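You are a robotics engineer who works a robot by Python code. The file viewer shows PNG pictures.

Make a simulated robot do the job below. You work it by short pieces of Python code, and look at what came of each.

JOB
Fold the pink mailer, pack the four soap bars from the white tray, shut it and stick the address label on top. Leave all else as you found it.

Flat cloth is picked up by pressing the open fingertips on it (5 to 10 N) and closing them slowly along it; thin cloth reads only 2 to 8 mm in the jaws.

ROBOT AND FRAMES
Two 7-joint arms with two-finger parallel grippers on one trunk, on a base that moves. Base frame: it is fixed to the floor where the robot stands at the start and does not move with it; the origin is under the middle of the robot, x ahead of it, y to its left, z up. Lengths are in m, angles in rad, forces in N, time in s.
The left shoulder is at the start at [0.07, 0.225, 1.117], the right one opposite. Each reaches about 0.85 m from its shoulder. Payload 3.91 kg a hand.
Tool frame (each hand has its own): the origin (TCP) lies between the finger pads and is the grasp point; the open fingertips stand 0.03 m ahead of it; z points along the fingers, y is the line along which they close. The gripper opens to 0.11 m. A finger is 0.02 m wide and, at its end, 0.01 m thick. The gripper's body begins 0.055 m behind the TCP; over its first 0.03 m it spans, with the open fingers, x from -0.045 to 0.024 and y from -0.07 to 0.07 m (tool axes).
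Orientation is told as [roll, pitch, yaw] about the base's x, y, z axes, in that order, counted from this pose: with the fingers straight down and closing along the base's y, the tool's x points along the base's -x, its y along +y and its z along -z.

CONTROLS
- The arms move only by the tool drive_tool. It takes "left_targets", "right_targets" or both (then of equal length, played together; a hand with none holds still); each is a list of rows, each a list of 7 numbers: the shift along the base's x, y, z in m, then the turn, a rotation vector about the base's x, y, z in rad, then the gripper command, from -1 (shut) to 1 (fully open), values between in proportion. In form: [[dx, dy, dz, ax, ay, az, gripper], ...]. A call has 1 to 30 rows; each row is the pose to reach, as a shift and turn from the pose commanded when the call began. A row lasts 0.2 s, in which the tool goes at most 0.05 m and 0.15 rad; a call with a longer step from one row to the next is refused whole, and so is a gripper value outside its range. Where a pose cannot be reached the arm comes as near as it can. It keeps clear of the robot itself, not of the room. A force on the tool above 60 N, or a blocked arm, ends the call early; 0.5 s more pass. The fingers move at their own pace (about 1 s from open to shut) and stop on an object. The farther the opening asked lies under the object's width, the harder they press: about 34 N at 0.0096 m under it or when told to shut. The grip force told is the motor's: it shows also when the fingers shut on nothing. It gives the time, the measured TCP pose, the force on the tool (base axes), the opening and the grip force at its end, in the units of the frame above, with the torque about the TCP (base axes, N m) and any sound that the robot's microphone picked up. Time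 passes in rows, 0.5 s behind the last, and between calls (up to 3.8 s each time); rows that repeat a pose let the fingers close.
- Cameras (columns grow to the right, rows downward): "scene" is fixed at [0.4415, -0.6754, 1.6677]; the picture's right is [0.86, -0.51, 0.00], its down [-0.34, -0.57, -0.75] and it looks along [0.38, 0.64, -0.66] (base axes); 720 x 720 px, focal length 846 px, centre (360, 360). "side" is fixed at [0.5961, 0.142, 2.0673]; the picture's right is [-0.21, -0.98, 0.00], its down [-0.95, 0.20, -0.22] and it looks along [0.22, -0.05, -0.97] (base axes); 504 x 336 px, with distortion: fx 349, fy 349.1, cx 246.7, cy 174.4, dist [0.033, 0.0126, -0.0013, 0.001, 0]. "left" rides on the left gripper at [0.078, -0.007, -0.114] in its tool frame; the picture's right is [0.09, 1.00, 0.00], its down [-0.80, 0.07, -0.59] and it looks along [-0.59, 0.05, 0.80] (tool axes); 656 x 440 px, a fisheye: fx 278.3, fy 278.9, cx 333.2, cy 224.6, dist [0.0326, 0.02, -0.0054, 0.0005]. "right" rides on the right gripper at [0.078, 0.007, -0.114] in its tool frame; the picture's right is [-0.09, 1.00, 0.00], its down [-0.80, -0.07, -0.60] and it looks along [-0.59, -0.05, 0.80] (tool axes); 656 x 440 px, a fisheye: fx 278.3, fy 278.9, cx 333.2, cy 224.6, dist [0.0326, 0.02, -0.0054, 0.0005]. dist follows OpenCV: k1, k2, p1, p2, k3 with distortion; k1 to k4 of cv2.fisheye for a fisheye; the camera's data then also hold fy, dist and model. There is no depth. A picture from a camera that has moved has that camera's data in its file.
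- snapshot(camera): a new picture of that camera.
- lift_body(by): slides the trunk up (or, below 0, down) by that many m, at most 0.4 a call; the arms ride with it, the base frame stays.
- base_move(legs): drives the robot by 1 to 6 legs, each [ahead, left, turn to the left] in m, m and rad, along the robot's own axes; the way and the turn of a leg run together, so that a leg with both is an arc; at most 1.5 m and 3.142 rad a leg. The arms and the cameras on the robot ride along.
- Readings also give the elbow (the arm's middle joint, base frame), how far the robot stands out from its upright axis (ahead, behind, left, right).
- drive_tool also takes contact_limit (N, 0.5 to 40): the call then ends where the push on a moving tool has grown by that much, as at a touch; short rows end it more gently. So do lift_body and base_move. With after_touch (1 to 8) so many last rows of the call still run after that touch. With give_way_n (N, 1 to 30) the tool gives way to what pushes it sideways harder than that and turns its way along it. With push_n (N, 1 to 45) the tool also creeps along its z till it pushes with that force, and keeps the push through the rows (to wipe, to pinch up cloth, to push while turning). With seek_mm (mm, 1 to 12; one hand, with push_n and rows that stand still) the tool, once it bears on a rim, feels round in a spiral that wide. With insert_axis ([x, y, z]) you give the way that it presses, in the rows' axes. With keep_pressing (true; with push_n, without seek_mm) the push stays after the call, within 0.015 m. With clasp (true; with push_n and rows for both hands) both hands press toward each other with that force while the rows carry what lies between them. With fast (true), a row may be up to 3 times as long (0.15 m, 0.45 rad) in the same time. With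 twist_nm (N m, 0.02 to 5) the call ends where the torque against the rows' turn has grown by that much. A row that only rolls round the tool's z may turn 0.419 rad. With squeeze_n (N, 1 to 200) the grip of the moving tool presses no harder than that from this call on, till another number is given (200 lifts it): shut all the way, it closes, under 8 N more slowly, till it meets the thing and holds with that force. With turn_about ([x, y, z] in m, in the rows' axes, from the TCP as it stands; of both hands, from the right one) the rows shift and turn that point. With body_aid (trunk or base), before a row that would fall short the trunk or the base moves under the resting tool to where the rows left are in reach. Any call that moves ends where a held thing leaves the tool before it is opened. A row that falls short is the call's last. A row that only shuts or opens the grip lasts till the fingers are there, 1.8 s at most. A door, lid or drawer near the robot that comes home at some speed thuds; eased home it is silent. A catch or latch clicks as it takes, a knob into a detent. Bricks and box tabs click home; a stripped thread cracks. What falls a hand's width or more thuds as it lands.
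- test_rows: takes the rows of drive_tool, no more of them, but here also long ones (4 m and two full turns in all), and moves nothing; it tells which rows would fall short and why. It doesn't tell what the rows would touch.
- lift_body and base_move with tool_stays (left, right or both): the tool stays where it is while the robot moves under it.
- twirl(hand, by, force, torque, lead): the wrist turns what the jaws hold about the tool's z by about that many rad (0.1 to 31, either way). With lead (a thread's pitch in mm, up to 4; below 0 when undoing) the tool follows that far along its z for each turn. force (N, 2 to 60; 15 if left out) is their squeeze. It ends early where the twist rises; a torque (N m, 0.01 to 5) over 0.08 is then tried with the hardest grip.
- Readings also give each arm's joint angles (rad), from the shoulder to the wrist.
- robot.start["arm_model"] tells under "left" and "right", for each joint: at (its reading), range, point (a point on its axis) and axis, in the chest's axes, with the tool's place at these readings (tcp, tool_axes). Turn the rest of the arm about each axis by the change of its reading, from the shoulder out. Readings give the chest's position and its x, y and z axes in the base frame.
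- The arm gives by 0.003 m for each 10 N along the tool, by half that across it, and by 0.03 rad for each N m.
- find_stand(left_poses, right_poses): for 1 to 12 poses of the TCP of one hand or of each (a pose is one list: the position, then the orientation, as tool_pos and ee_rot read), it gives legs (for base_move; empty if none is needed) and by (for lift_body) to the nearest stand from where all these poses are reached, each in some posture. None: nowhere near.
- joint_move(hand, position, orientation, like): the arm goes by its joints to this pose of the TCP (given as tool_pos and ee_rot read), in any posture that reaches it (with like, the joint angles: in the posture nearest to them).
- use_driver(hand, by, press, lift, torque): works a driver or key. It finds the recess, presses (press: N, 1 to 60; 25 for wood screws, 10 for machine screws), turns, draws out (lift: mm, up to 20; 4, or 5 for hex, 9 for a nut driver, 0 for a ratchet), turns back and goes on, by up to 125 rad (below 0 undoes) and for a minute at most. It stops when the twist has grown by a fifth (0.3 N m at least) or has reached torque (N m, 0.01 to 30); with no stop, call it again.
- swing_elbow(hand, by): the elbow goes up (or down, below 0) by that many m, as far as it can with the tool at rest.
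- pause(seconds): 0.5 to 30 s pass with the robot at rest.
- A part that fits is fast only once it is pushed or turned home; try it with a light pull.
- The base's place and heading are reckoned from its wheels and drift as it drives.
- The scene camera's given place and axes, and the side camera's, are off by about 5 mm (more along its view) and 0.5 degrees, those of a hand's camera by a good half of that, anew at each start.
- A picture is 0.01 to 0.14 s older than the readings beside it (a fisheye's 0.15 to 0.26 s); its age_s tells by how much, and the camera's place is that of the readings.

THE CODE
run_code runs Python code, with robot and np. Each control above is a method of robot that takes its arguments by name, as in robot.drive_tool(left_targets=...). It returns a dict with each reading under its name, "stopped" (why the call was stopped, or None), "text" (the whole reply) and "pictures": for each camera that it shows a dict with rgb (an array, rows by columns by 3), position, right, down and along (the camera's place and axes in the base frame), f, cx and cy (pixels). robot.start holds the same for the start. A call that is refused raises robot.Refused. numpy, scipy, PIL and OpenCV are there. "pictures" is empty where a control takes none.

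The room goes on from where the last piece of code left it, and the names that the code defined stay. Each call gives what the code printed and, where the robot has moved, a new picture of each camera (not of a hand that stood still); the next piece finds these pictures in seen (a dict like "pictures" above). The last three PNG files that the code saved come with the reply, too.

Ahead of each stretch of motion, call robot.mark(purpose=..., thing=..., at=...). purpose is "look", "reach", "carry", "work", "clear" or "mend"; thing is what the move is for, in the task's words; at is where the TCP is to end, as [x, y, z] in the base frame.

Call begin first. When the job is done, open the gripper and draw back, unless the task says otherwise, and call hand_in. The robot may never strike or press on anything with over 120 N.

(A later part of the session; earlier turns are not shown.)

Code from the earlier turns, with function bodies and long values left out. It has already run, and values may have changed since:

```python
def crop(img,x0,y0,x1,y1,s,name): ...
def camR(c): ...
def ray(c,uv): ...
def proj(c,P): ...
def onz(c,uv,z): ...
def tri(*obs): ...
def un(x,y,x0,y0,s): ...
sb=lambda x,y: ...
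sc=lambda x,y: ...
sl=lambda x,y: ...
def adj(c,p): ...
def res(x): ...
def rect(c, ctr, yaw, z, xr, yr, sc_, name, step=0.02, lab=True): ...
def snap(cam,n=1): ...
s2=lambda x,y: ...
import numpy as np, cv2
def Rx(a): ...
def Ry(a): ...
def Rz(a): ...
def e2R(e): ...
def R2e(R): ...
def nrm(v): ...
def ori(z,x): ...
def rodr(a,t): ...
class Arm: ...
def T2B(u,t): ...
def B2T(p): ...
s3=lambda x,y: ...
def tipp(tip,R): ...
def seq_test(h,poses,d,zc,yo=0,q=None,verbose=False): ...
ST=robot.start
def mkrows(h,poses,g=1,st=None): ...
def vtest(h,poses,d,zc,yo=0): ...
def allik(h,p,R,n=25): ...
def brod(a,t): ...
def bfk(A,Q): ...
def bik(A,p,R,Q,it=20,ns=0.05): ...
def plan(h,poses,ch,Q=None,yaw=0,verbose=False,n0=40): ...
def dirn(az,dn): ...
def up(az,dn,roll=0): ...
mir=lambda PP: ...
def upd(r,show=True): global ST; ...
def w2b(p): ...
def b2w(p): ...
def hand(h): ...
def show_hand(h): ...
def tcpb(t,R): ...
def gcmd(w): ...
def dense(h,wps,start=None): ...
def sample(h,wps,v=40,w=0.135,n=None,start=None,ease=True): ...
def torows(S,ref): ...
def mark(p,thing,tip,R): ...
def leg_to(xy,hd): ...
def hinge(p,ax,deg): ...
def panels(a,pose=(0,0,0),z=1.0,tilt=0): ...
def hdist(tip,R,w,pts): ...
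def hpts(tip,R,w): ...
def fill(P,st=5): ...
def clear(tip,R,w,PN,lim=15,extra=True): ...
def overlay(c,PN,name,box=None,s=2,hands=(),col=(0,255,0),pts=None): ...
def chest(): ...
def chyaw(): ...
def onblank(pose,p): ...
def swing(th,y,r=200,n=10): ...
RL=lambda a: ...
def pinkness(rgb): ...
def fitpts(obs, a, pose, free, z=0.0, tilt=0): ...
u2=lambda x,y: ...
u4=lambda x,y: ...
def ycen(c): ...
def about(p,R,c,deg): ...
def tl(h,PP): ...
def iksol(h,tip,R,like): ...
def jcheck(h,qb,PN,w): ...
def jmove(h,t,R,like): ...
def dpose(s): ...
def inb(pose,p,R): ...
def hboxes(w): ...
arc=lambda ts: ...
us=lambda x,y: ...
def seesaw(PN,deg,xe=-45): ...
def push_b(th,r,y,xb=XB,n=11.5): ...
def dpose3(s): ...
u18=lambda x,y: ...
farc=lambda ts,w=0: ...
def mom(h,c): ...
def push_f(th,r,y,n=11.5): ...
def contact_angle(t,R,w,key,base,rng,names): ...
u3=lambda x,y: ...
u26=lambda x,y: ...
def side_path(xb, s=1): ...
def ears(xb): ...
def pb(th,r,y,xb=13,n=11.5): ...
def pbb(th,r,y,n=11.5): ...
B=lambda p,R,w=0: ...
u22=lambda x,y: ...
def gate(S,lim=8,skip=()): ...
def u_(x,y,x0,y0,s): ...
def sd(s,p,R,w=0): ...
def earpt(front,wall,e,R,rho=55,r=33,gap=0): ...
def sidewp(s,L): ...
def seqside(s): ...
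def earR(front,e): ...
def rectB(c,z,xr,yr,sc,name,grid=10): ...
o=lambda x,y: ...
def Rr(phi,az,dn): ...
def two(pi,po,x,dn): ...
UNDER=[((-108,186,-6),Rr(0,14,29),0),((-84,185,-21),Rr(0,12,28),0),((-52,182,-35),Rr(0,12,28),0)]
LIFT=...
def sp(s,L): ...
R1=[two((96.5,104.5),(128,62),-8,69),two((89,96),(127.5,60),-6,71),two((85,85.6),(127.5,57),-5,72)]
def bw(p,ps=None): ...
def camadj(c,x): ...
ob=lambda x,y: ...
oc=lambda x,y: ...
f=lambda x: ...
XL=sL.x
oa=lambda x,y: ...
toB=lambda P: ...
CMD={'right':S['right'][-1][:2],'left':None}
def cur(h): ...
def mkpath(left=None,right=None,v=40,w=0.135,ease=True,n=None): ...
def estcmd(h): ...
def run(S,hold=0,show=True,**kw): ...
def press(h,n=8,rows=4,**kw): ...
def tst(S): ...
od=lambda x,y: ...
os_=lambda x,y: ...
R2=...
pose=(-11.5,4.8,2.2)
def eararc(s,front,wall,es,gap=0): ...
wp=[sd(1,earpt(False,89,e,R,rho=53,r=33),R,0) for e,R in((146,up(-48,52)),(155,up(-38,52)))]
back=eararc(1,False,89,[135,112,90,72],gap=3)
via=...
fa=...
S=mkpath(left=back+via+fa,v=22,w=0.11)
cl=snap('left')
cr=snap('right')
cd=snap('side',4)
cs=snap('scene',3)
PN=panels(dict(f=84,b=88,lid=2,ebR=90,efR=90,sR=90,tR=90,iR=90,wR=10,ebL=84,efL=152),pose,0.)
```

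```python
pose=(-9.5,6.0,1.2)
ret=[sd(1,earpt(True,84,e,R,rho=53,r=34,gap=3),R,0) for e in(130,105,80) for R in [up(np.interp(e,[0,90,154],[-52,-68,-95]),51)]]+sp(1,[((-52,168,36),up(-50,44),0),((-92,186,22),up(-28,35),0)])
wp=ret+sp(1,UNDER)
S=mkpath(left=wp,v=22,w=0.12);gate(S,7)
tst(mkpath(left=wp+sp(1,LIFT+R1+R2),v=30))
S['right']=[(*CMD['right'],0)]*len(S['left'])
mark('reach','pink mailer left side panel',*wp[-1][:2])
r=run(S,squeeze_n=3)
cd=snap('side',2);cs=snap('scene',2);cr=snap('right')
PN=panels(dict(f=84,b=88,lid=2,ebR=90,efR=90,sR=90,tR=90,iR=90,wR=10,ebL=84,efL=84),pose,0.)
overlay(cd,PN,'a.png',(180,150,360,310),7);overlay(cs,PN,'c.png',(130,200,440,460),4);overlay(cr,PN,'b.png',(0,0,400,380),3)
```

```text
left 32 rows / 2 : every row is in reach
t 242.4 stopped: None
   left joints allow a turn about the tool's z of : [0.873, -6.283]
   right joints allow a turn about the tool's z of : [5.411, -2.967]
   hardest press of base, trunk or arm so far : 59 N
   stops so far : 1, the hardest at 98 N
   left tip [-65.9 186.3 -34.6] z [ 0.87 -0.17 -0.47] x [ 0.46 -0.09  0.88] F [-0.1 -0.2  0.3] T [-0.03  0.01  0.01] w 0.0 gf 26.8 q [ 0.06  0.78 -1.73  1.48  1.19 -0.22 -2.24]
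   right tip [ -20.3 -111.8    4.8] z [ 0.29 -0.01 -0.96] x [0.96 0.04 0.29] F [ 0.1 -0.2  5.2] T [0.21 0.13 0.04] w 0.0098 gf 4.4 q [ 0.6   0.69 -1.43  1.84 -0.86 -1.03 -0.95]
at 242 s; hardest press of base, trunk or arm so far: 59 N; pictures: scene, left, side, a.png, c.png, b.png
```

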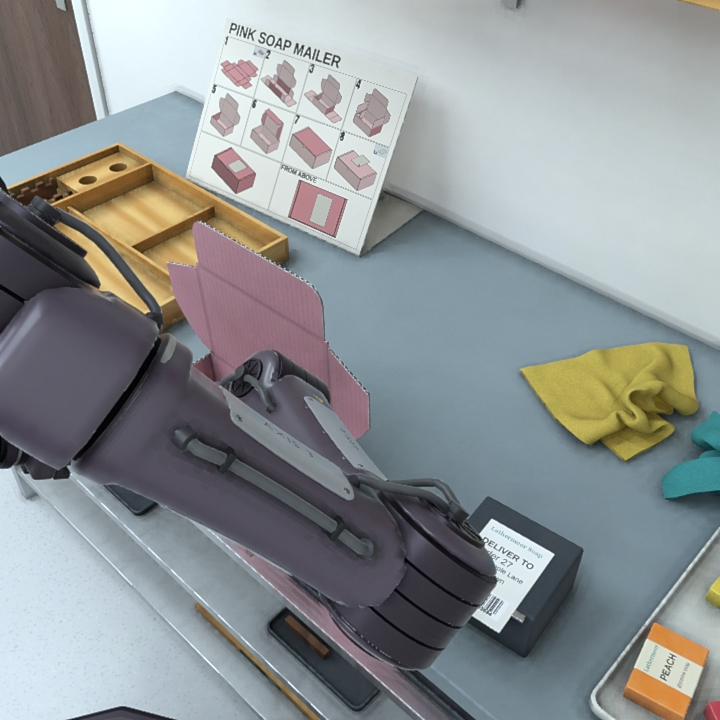

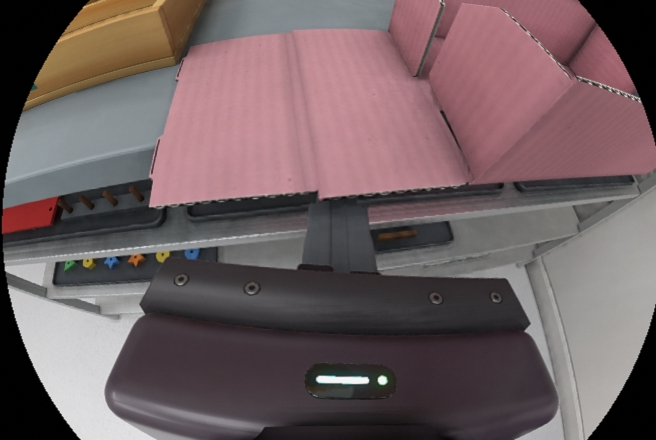

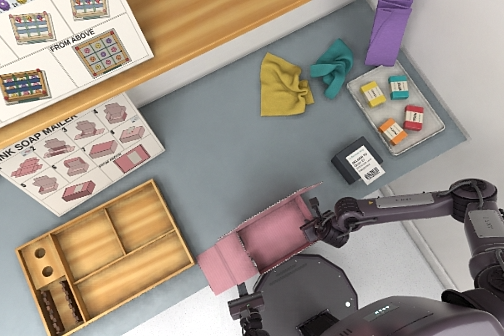

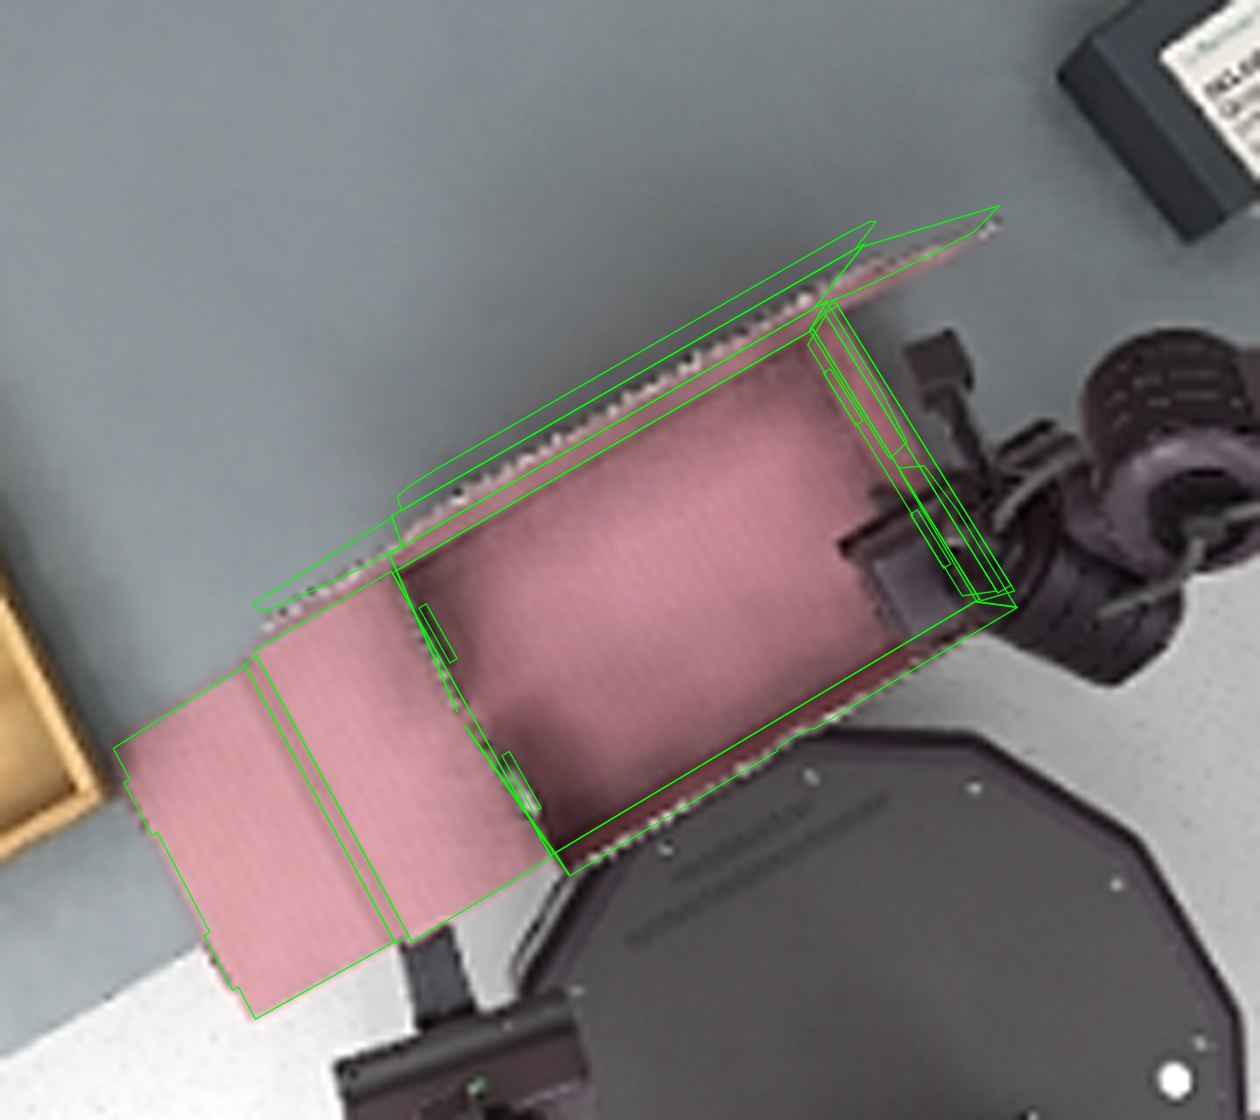

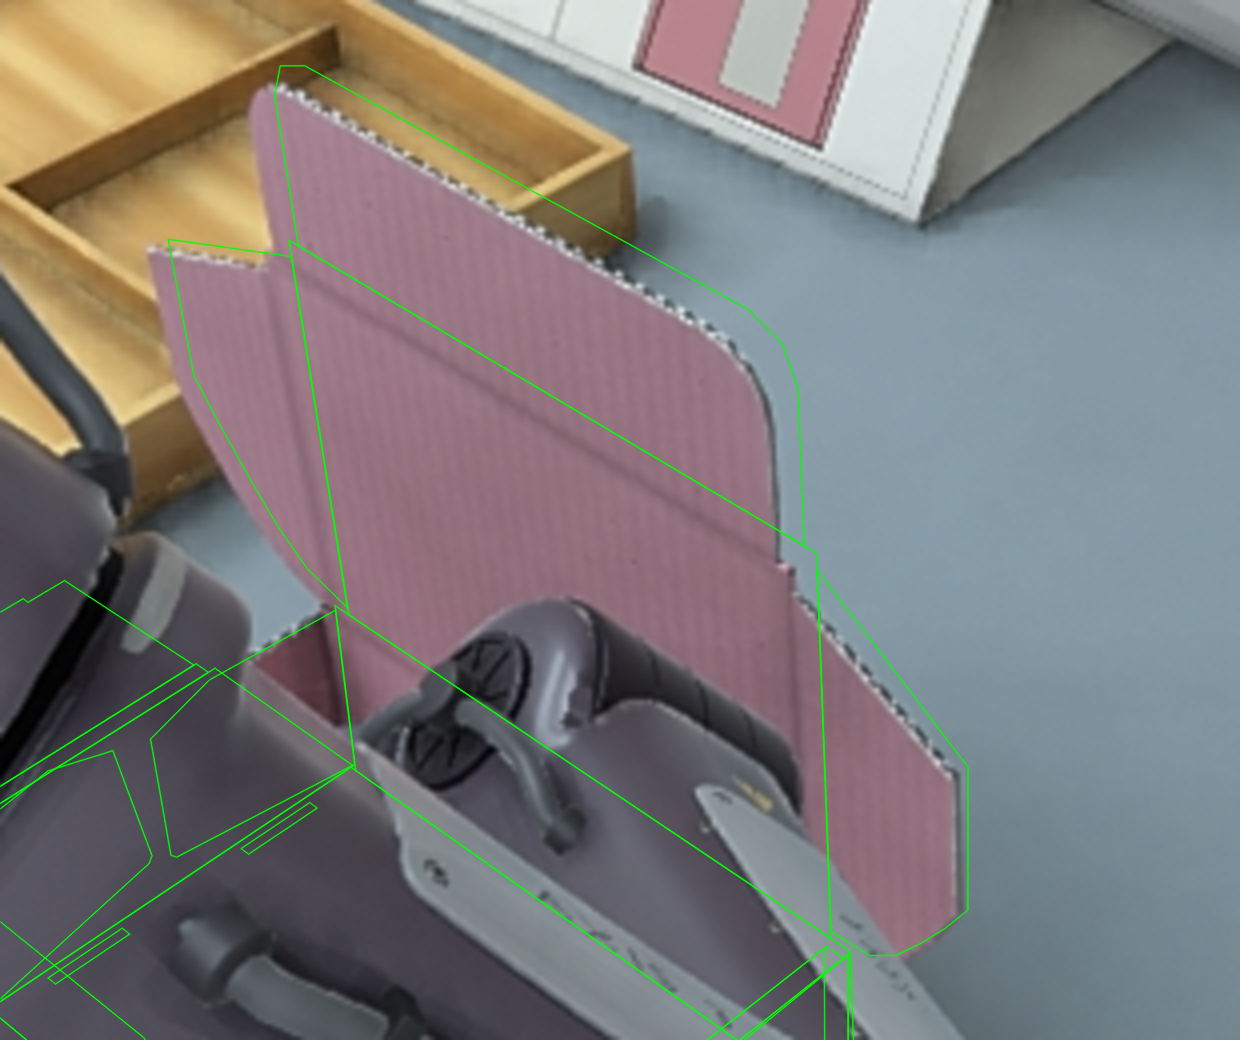

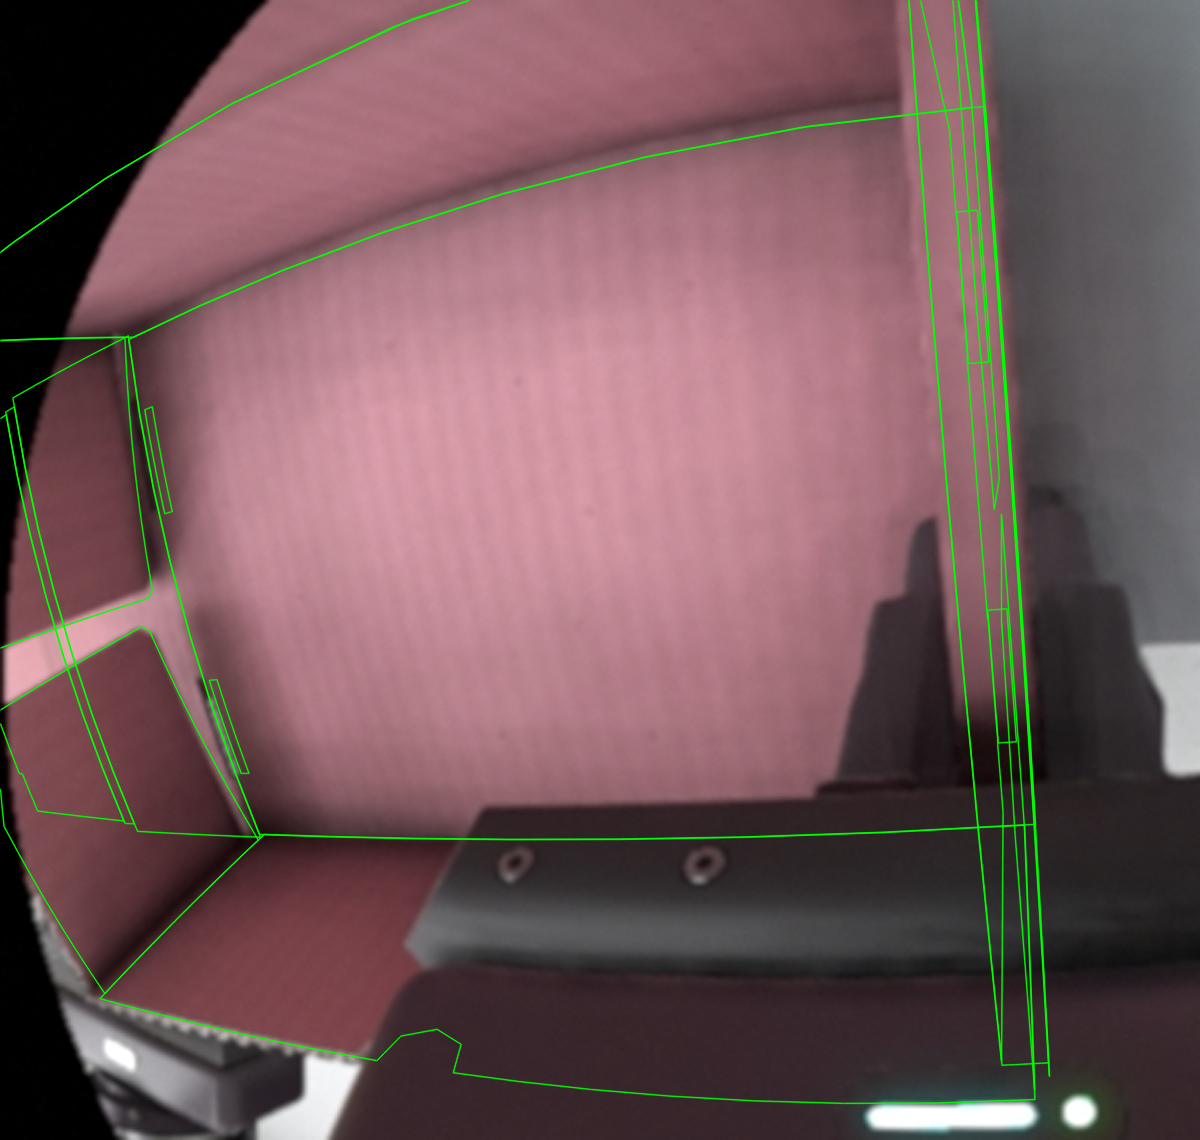

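```python
L1=LIFT[:3]+[((-36,148,58),Rr(36,9,44),17)]
wp=sp(1,L1);S=mkpath(left=wp,v=12,w=0.1);gate(S,7)
S['right']=[(*CMD['right'],0)]*len(S['left'])
mark('work','pink mailer left side wall',*wp[-1][:2])
r=run(S,squeeze_n=200,contact_limit=10)
cd=snap('side');cs=snap('scene');cr=snap('right');cl=snap('left')
PN=panels(dict(f=84,b=90,lid=3,ebR=90,efR=90,sR=90,tR=90,iR=90,wR=10,ebL=86,efL=86,sL=80),pose,0.)
overlay(cd,PN,'a.png',(180,150,360,310),7);overlay(cs,PN,'c.png',(100,200,410,460),4)
```

```text
t 247.8 stopped: None
   left joints allow a turn about the tool's z of : [1.396, -4.712]
   right joints allow a turn about the tool's z of : [5.411, -2.967]
   hardest press of base, trunk or arm so far : 59 N
   stops so far : 1, the hardest at 98 N
   left tip [-48.5 152.2  57.8] z [ 0.72 -0.48 -0.49] x [0.68 0.35 0.65] F [-0.5  0.9  1.2] T [-0.02  0.02  0.06] w 0.0166 gf 0.0 q [ 0.22  1.17 -1.7   1.94  0.77 -0.08 -1.69]
   right tip [ -20.  -112.     4.5] z [ 0.29 -0.   -0.96] x [0.96 0.03 0.29] F [ 0.8 -1.8  5.4] T [ 0.54  0.07 -0.16] w 0.0092 gf 34.6 q [ 0.61  0.69 -1.44  1.84 -0.84 -1.03 -0.96]
at 248 s; hardest press of base, trunk or arm so far: 59 N; pictures: scene, left, side, a.png, c.png
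```

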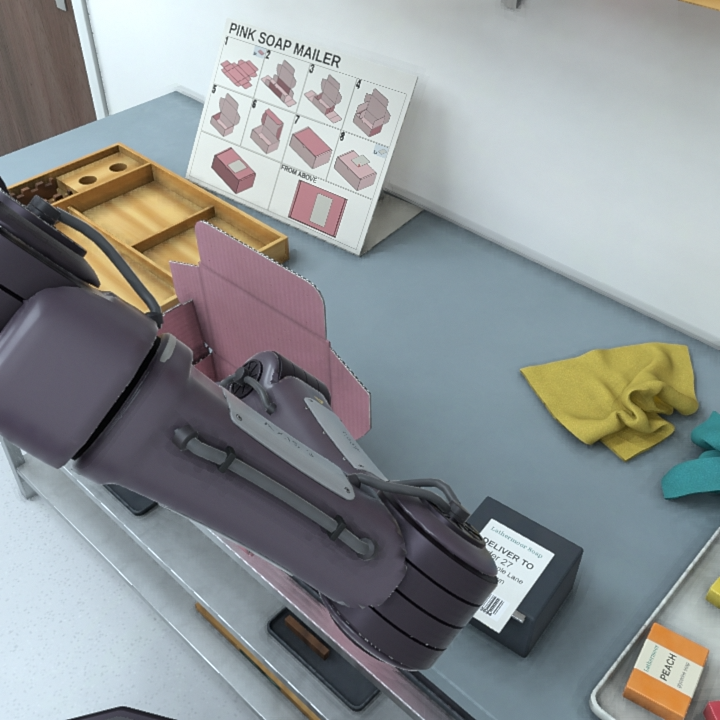

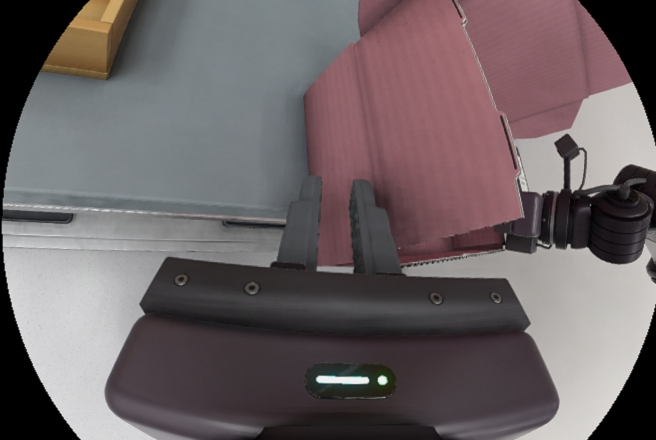

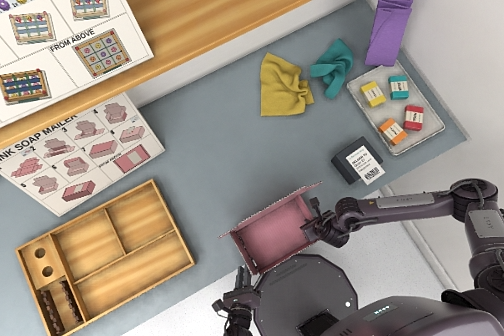

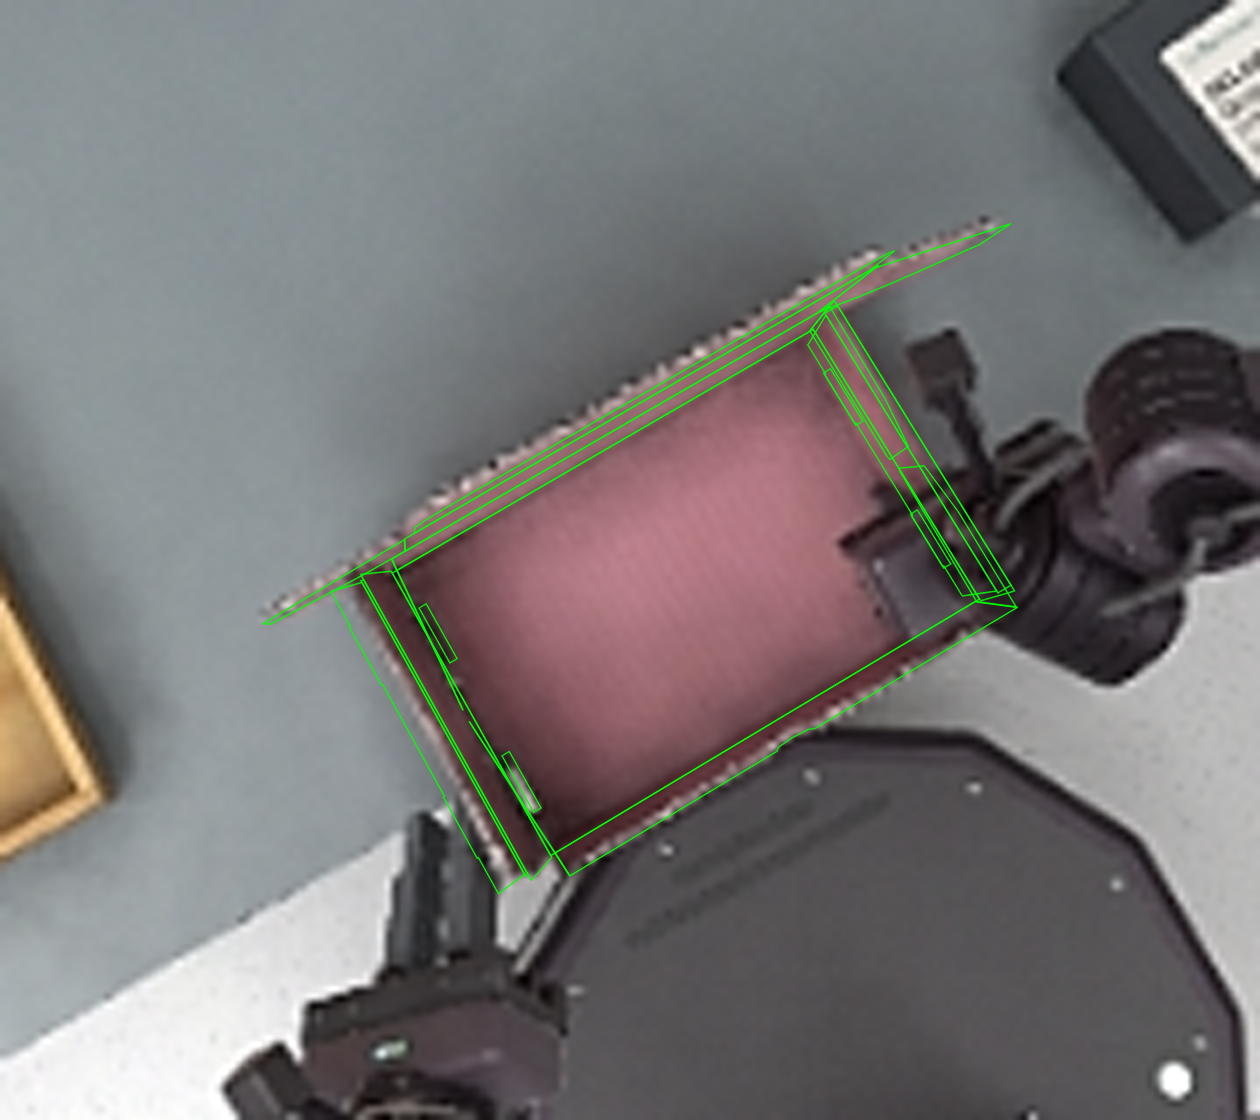

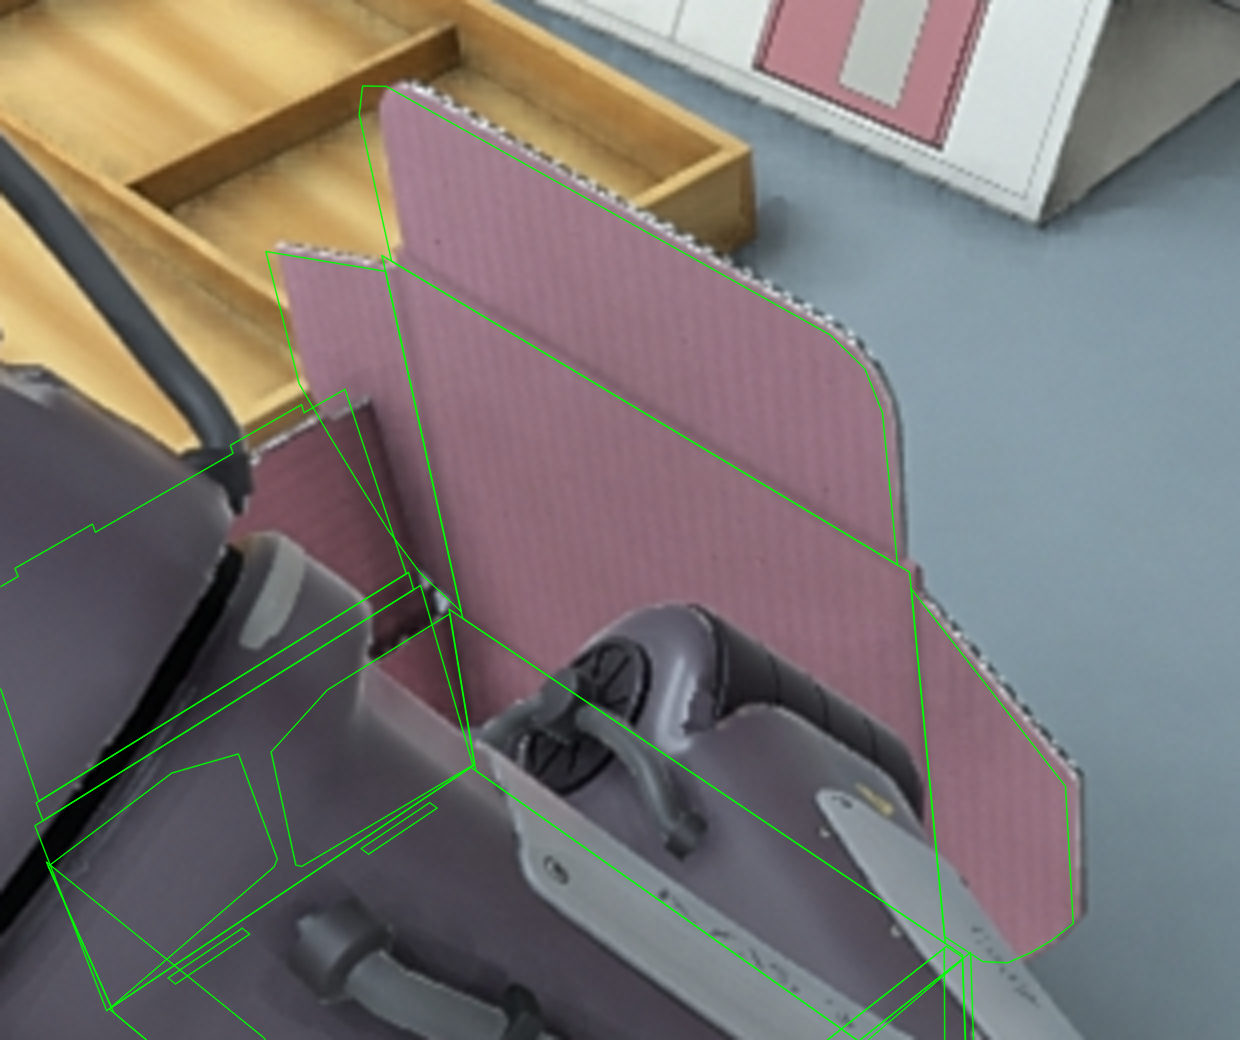

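```python
RL_=[((-28,142,76),Rr(46,5,54),30),two((126,119),(160,77),-16,64),two((107,122),(147,79),-12,67),two((91,111),(135,68),-11,69),two((81.5,97),(129,62),-10,70),two((76.7,84),(128,56),-10,70),two((74.5,64),(128,48),-10,71),two((76,41),(128,35),-10,72),two((81.5,12),(128,12),-10,73)]
print([round(w[2]) for w in RL_])
wp=sp(1,RL_);S=mkpath(left=wp,v=9,w=0.08);gate(S,5);tst(S)
PN=panels(dict(f=84,b=90,lid=3,wR=12),pose,0.);PN={k:PN[k] for k in('front','back','lid','wL','flap')}
print([(i,c) for i,(t,R,w) in enumerate(S['left']) for c in [clear(t,R,w,PN,14)] if c])
mark('work','pink mailer left inner wall',*wp[-1][:2])
r=run(S,contact_limit=16)
cd=snap('side');cs=snap('scene');cr=snap('right');cl=snap('left')
PN=panels(dict(f=84,b=90,lid=3,ebR=90,efR=90,sR=90,tR=90,iR=90,wR=10,ebL=90,efL=90,sL=90,tL=110,iL=45),pose,0.)
overlay(cd,PN,'a.png',(180,150,360,310),7);crop(cr['rgb'],0,0,400,380,3,'b.png')
```

```text
[30, 44, 49, 52, 49, 48, 46, 42, 36]
left 23 rows / 1 : every row is in reach
[(21, {'table': 13}), (22, {'table': 9})]
t 255.2 stopped: None
   left joints allow a turn about the tool's z of : [2.967, -5.934]
   hardest press of base, trunk or arm so far : 59 N
   stops so far : 1, the hardest at 98 N
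   left tip [-21.2 109.7  13.3] z [ 0.3   0.   -0.95] x [0.95 0.02 0.3 ] F [0.2 1.6 3.3] T [ 0.02 -0.05  0.05] w 0.0367 gf 1.0 q [ 0.7   0.76 -1.55  1.9  -0.82 -0.99 -0.84]
   right tip [ -21.6 -113.7    5.7] z [ 0.29 -0.   -0.96] x [0.96 0.03 0.29] F [ 1.1 -0.8  5.2] T [ 0.23  0.1  -0.04] w 0.0092 gf 34.4 q [ 0.6   0.69 -1.44  1.84 -0.83 -1.03 -0.96]
at 255 s; hardest press of base, trunk or arm so far: 59 N; pictures: scene, left, side, a.png, b.png
```

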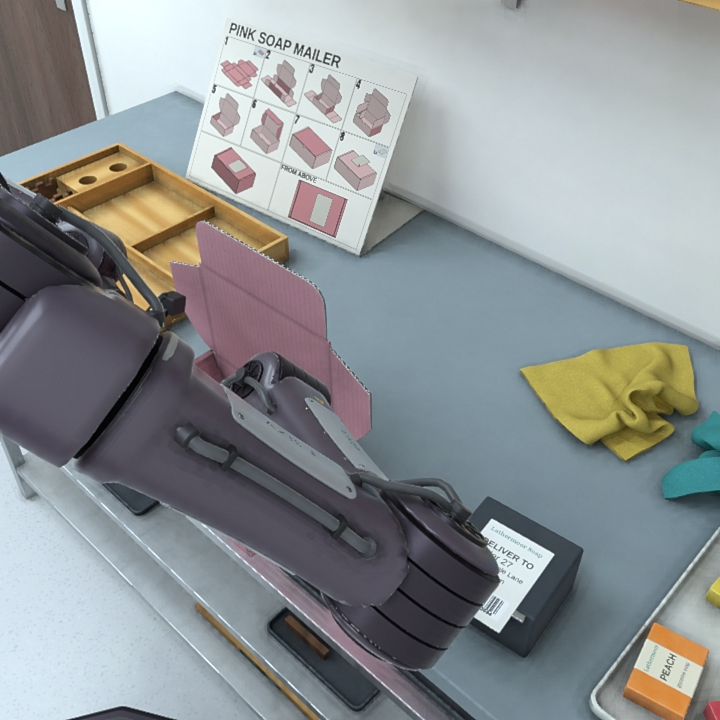

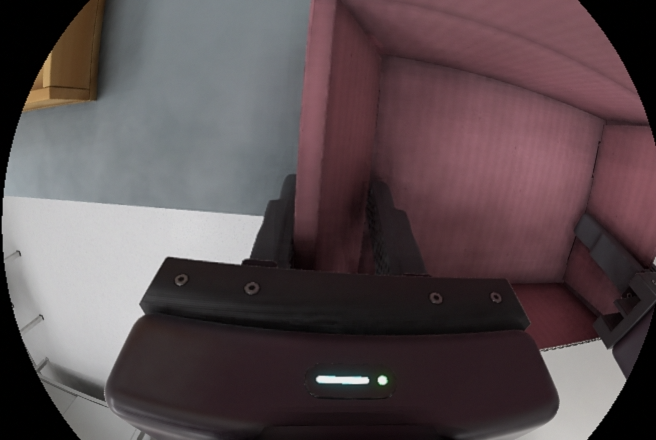

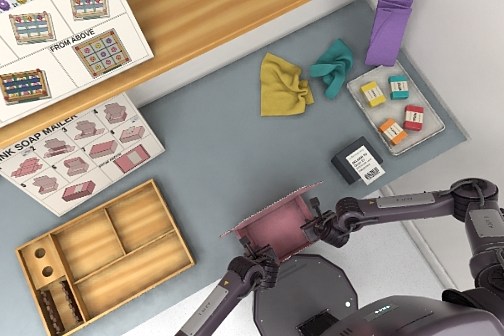

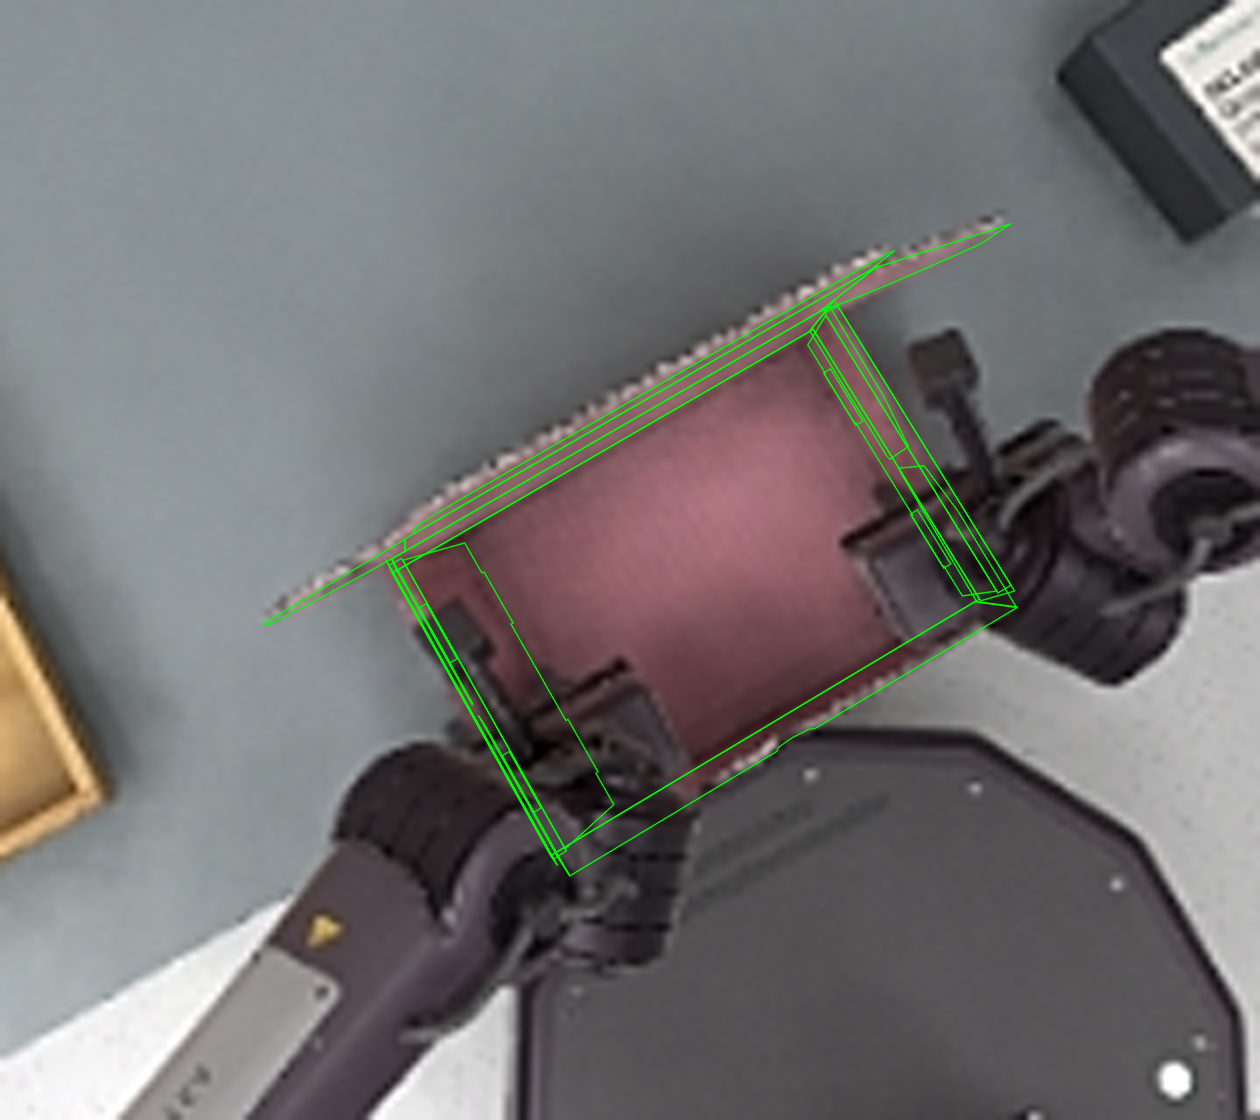

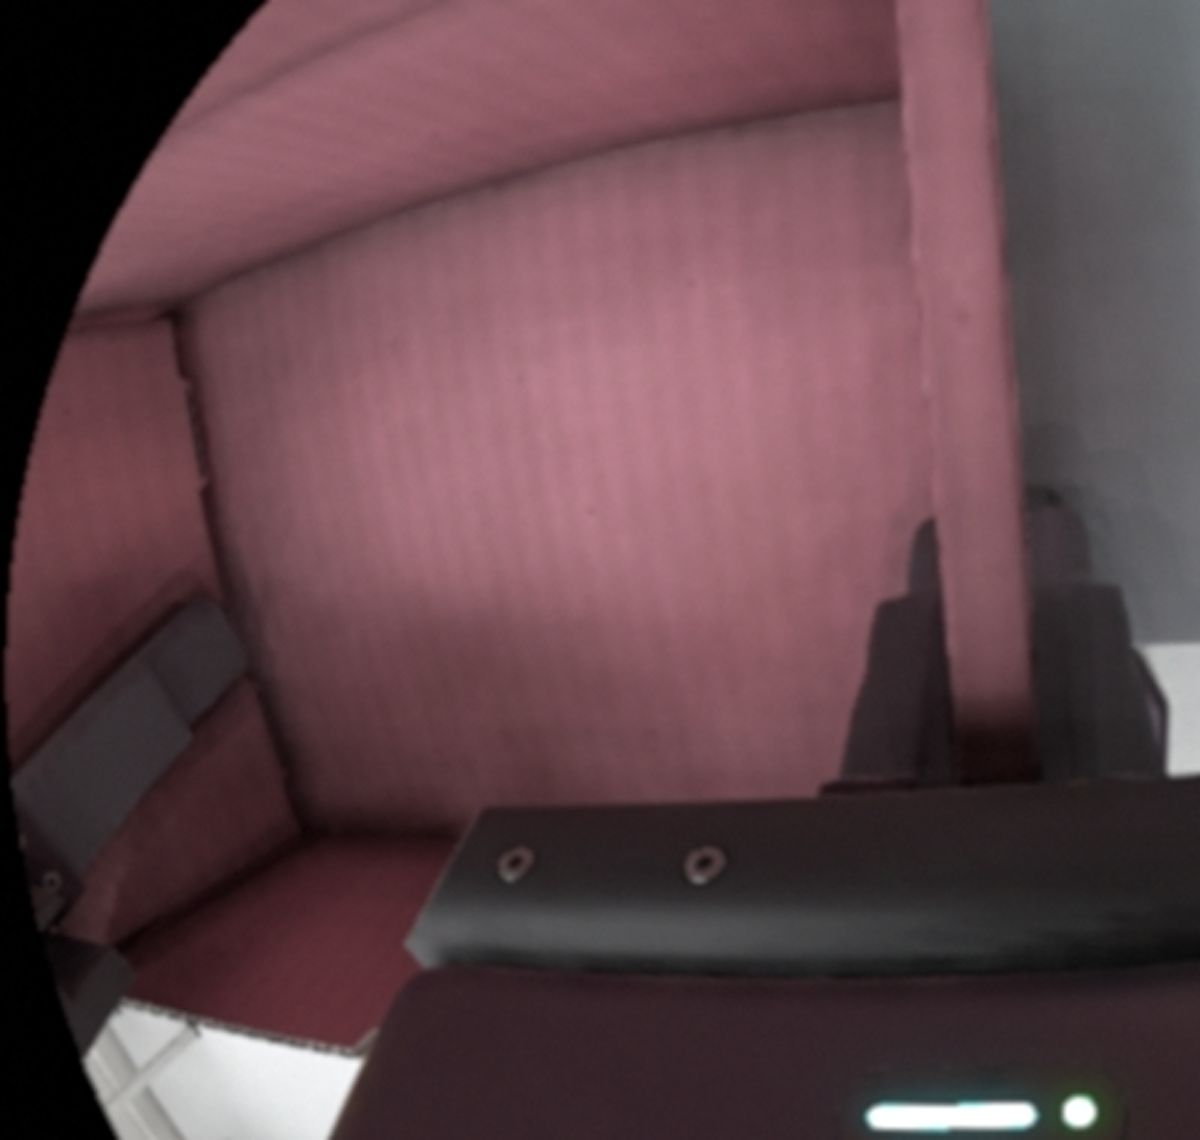

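```python
t0,R0c=CMD['left']
S={'left':[(t0+np.array([0,11*max(0,f-0.2)/0.8,-0.5*f]),R0c,36*(1-min(1,f*1.3))) for f in np.linspace(0.2,1,5)]}
mark('work','pink mailer left tabs',*S['left'][-1][:2])
r=run(S,hold=2,squeeze_n=200)
if not r['stopped'] and ST['left_gripper_width']<0.0115 and r.get('heard','').count('click')<2:
    t0,R0c=CMD['left'];dz=hand('left')[0][2]-1.5
    S={'left':[(t0+np.array([0,0,-d*min(dz,9.5)/8]),R0c,0) for d in (0,1,2.5,4,5.5,7,8)]}
    r=run(S,hold=2,squeeze_n=8)
cr=snap('right',2);crop(cr['rgb'],0,60,200,380,4,'b.png')
```

```text
t 257.0 stopped: None
   left_mean force : [-0.82, 4.41, 7.45]
   right_mean force : [1.6, -5.37, 7.17]
   left joints allow a turn about the tool's z of : [2.793, -6.109]
   hardest press of base, trunk or arm so far : 59 N
   stops so far : 1, the hardest at 98 N
   left tip [-21.6 122.   12.2] z [ 0.3   0.01 -0.96] x [0.96 0.02 0.3 ] F [0.8 3.3 4.7] T [ 0.02 -0.7  -0.06] w 0.0088 gf 33.7 q [ 0.7   0.8  -1.55  1.91 -0.81 -0.98 -0.85]
   right tip [ -21.7 -114.7    5.2] z [ 0.29 -0.01 -0.96] x [0.96 0.03 0.29] F [ 0.3 -6.4 10.2] T [ 0.48  0.83 -0.15] w 0.0092 gf 34.1 q [ 0.61  0.7  -1.44  1.84 -0.83 -1.03 -0.96]
t 258.9 stopped: None
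   left_mean force : [-3.08, 3.97, 13.27]
   right_mean force : [2.05, -5.02, 7.08]
   left joints allow a turn about the tool's z of : [2.793, -5.76]
   heard : click, click
   hardest press of base, trunk or arm so far : 59 N
   stops so far : 1, the hardest at 98 N
   left tip [-21.3 120.5   5.9] z [ 0.3   0.01 -0.95] x [0.95 0.02 0.3 ] F [-2.1  4.9 12.2] T [ 0.05 -0.13 -0.03] w 0.0092 gf 9.8 q [ 0.7   0.79 -1.57  1.89 -0.77 -0.97 -0.88]
   right tip [ -21.8 -114.5    5.2] z [ 0.29 -0.   -0.96] x [0.96 0.03 0.29] F [-1.1 -8.1  9.4] T [ 0.6   0.35 -0.13] w 0.0092 gf 33.8 q [ 0.61  0.69 -1.44  1.84 -0.83 -1.03 -0.96]
at 259 s; hardest press of base, trunk or arm so far: 59 N; pictures: scene, left, side, b.png
```

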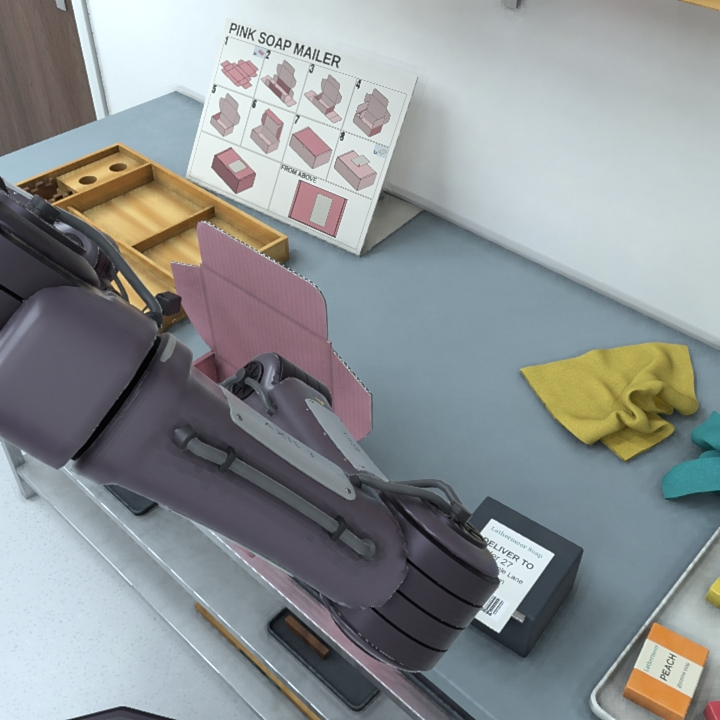

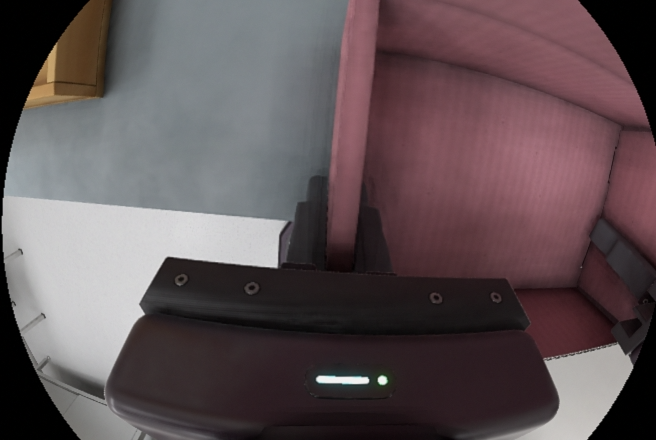

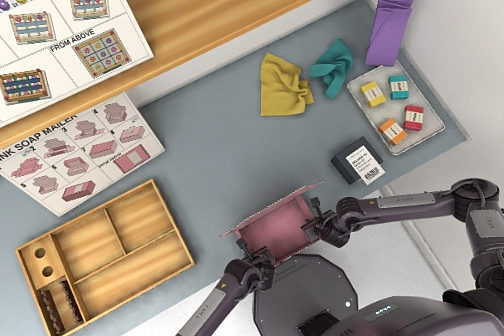

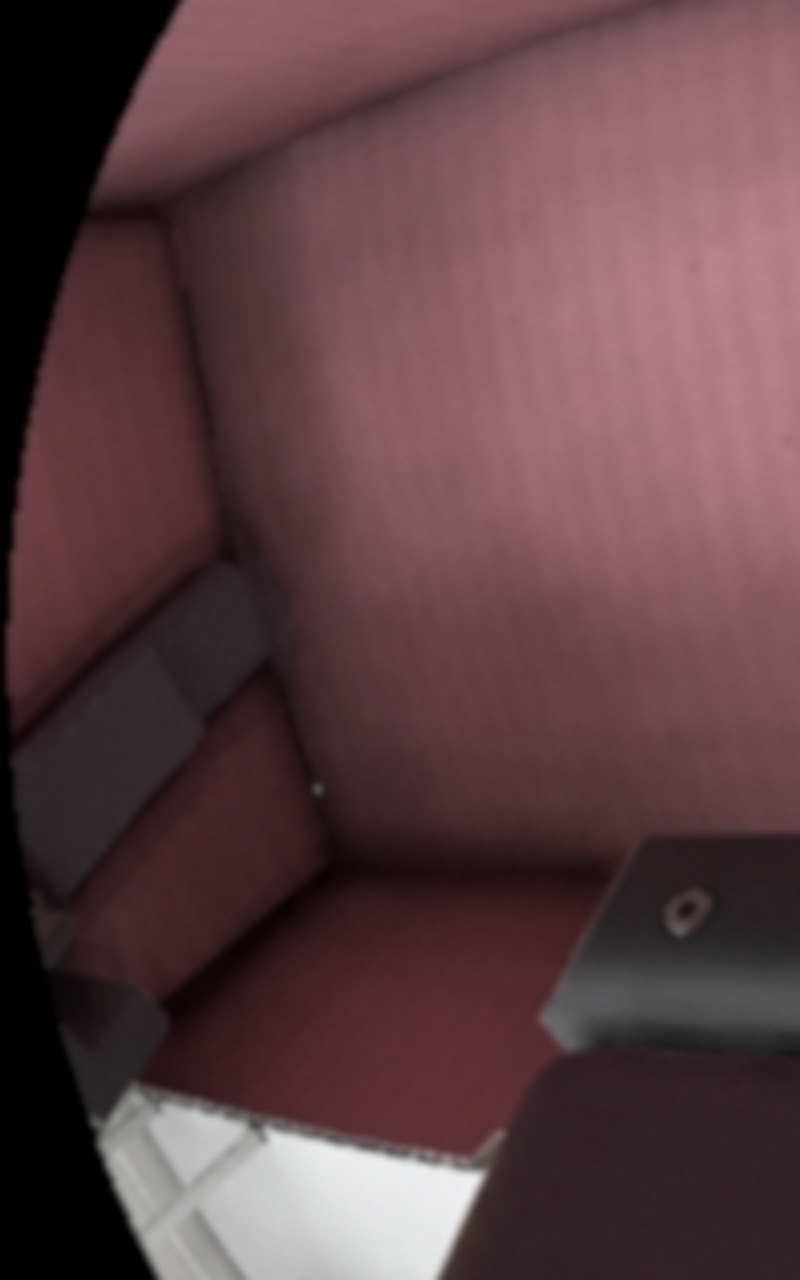

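```python
cd=snap('side',6);cs=snap('scene',4)
def rectW(c,z,xr,yr,sc,name,grid=20):
    global pose
    p=pose;pose=(0,0,0)
    try: return rectB(c,z,xr,yr,sc,name,grid)
    finally: pose=p
rectW(cd,28,(40,400),(-680,-400),3.2,'a.png')
crop(cs['rgb'],400,440,720,720,4,'b.png')
crop(cd['rgb'],340,55,455,165,10,'c.png')
```

```text
at 259 s; hardest press of base, trunk or arm so far: 59 N; pictures: a.png, b.png, c.png
```

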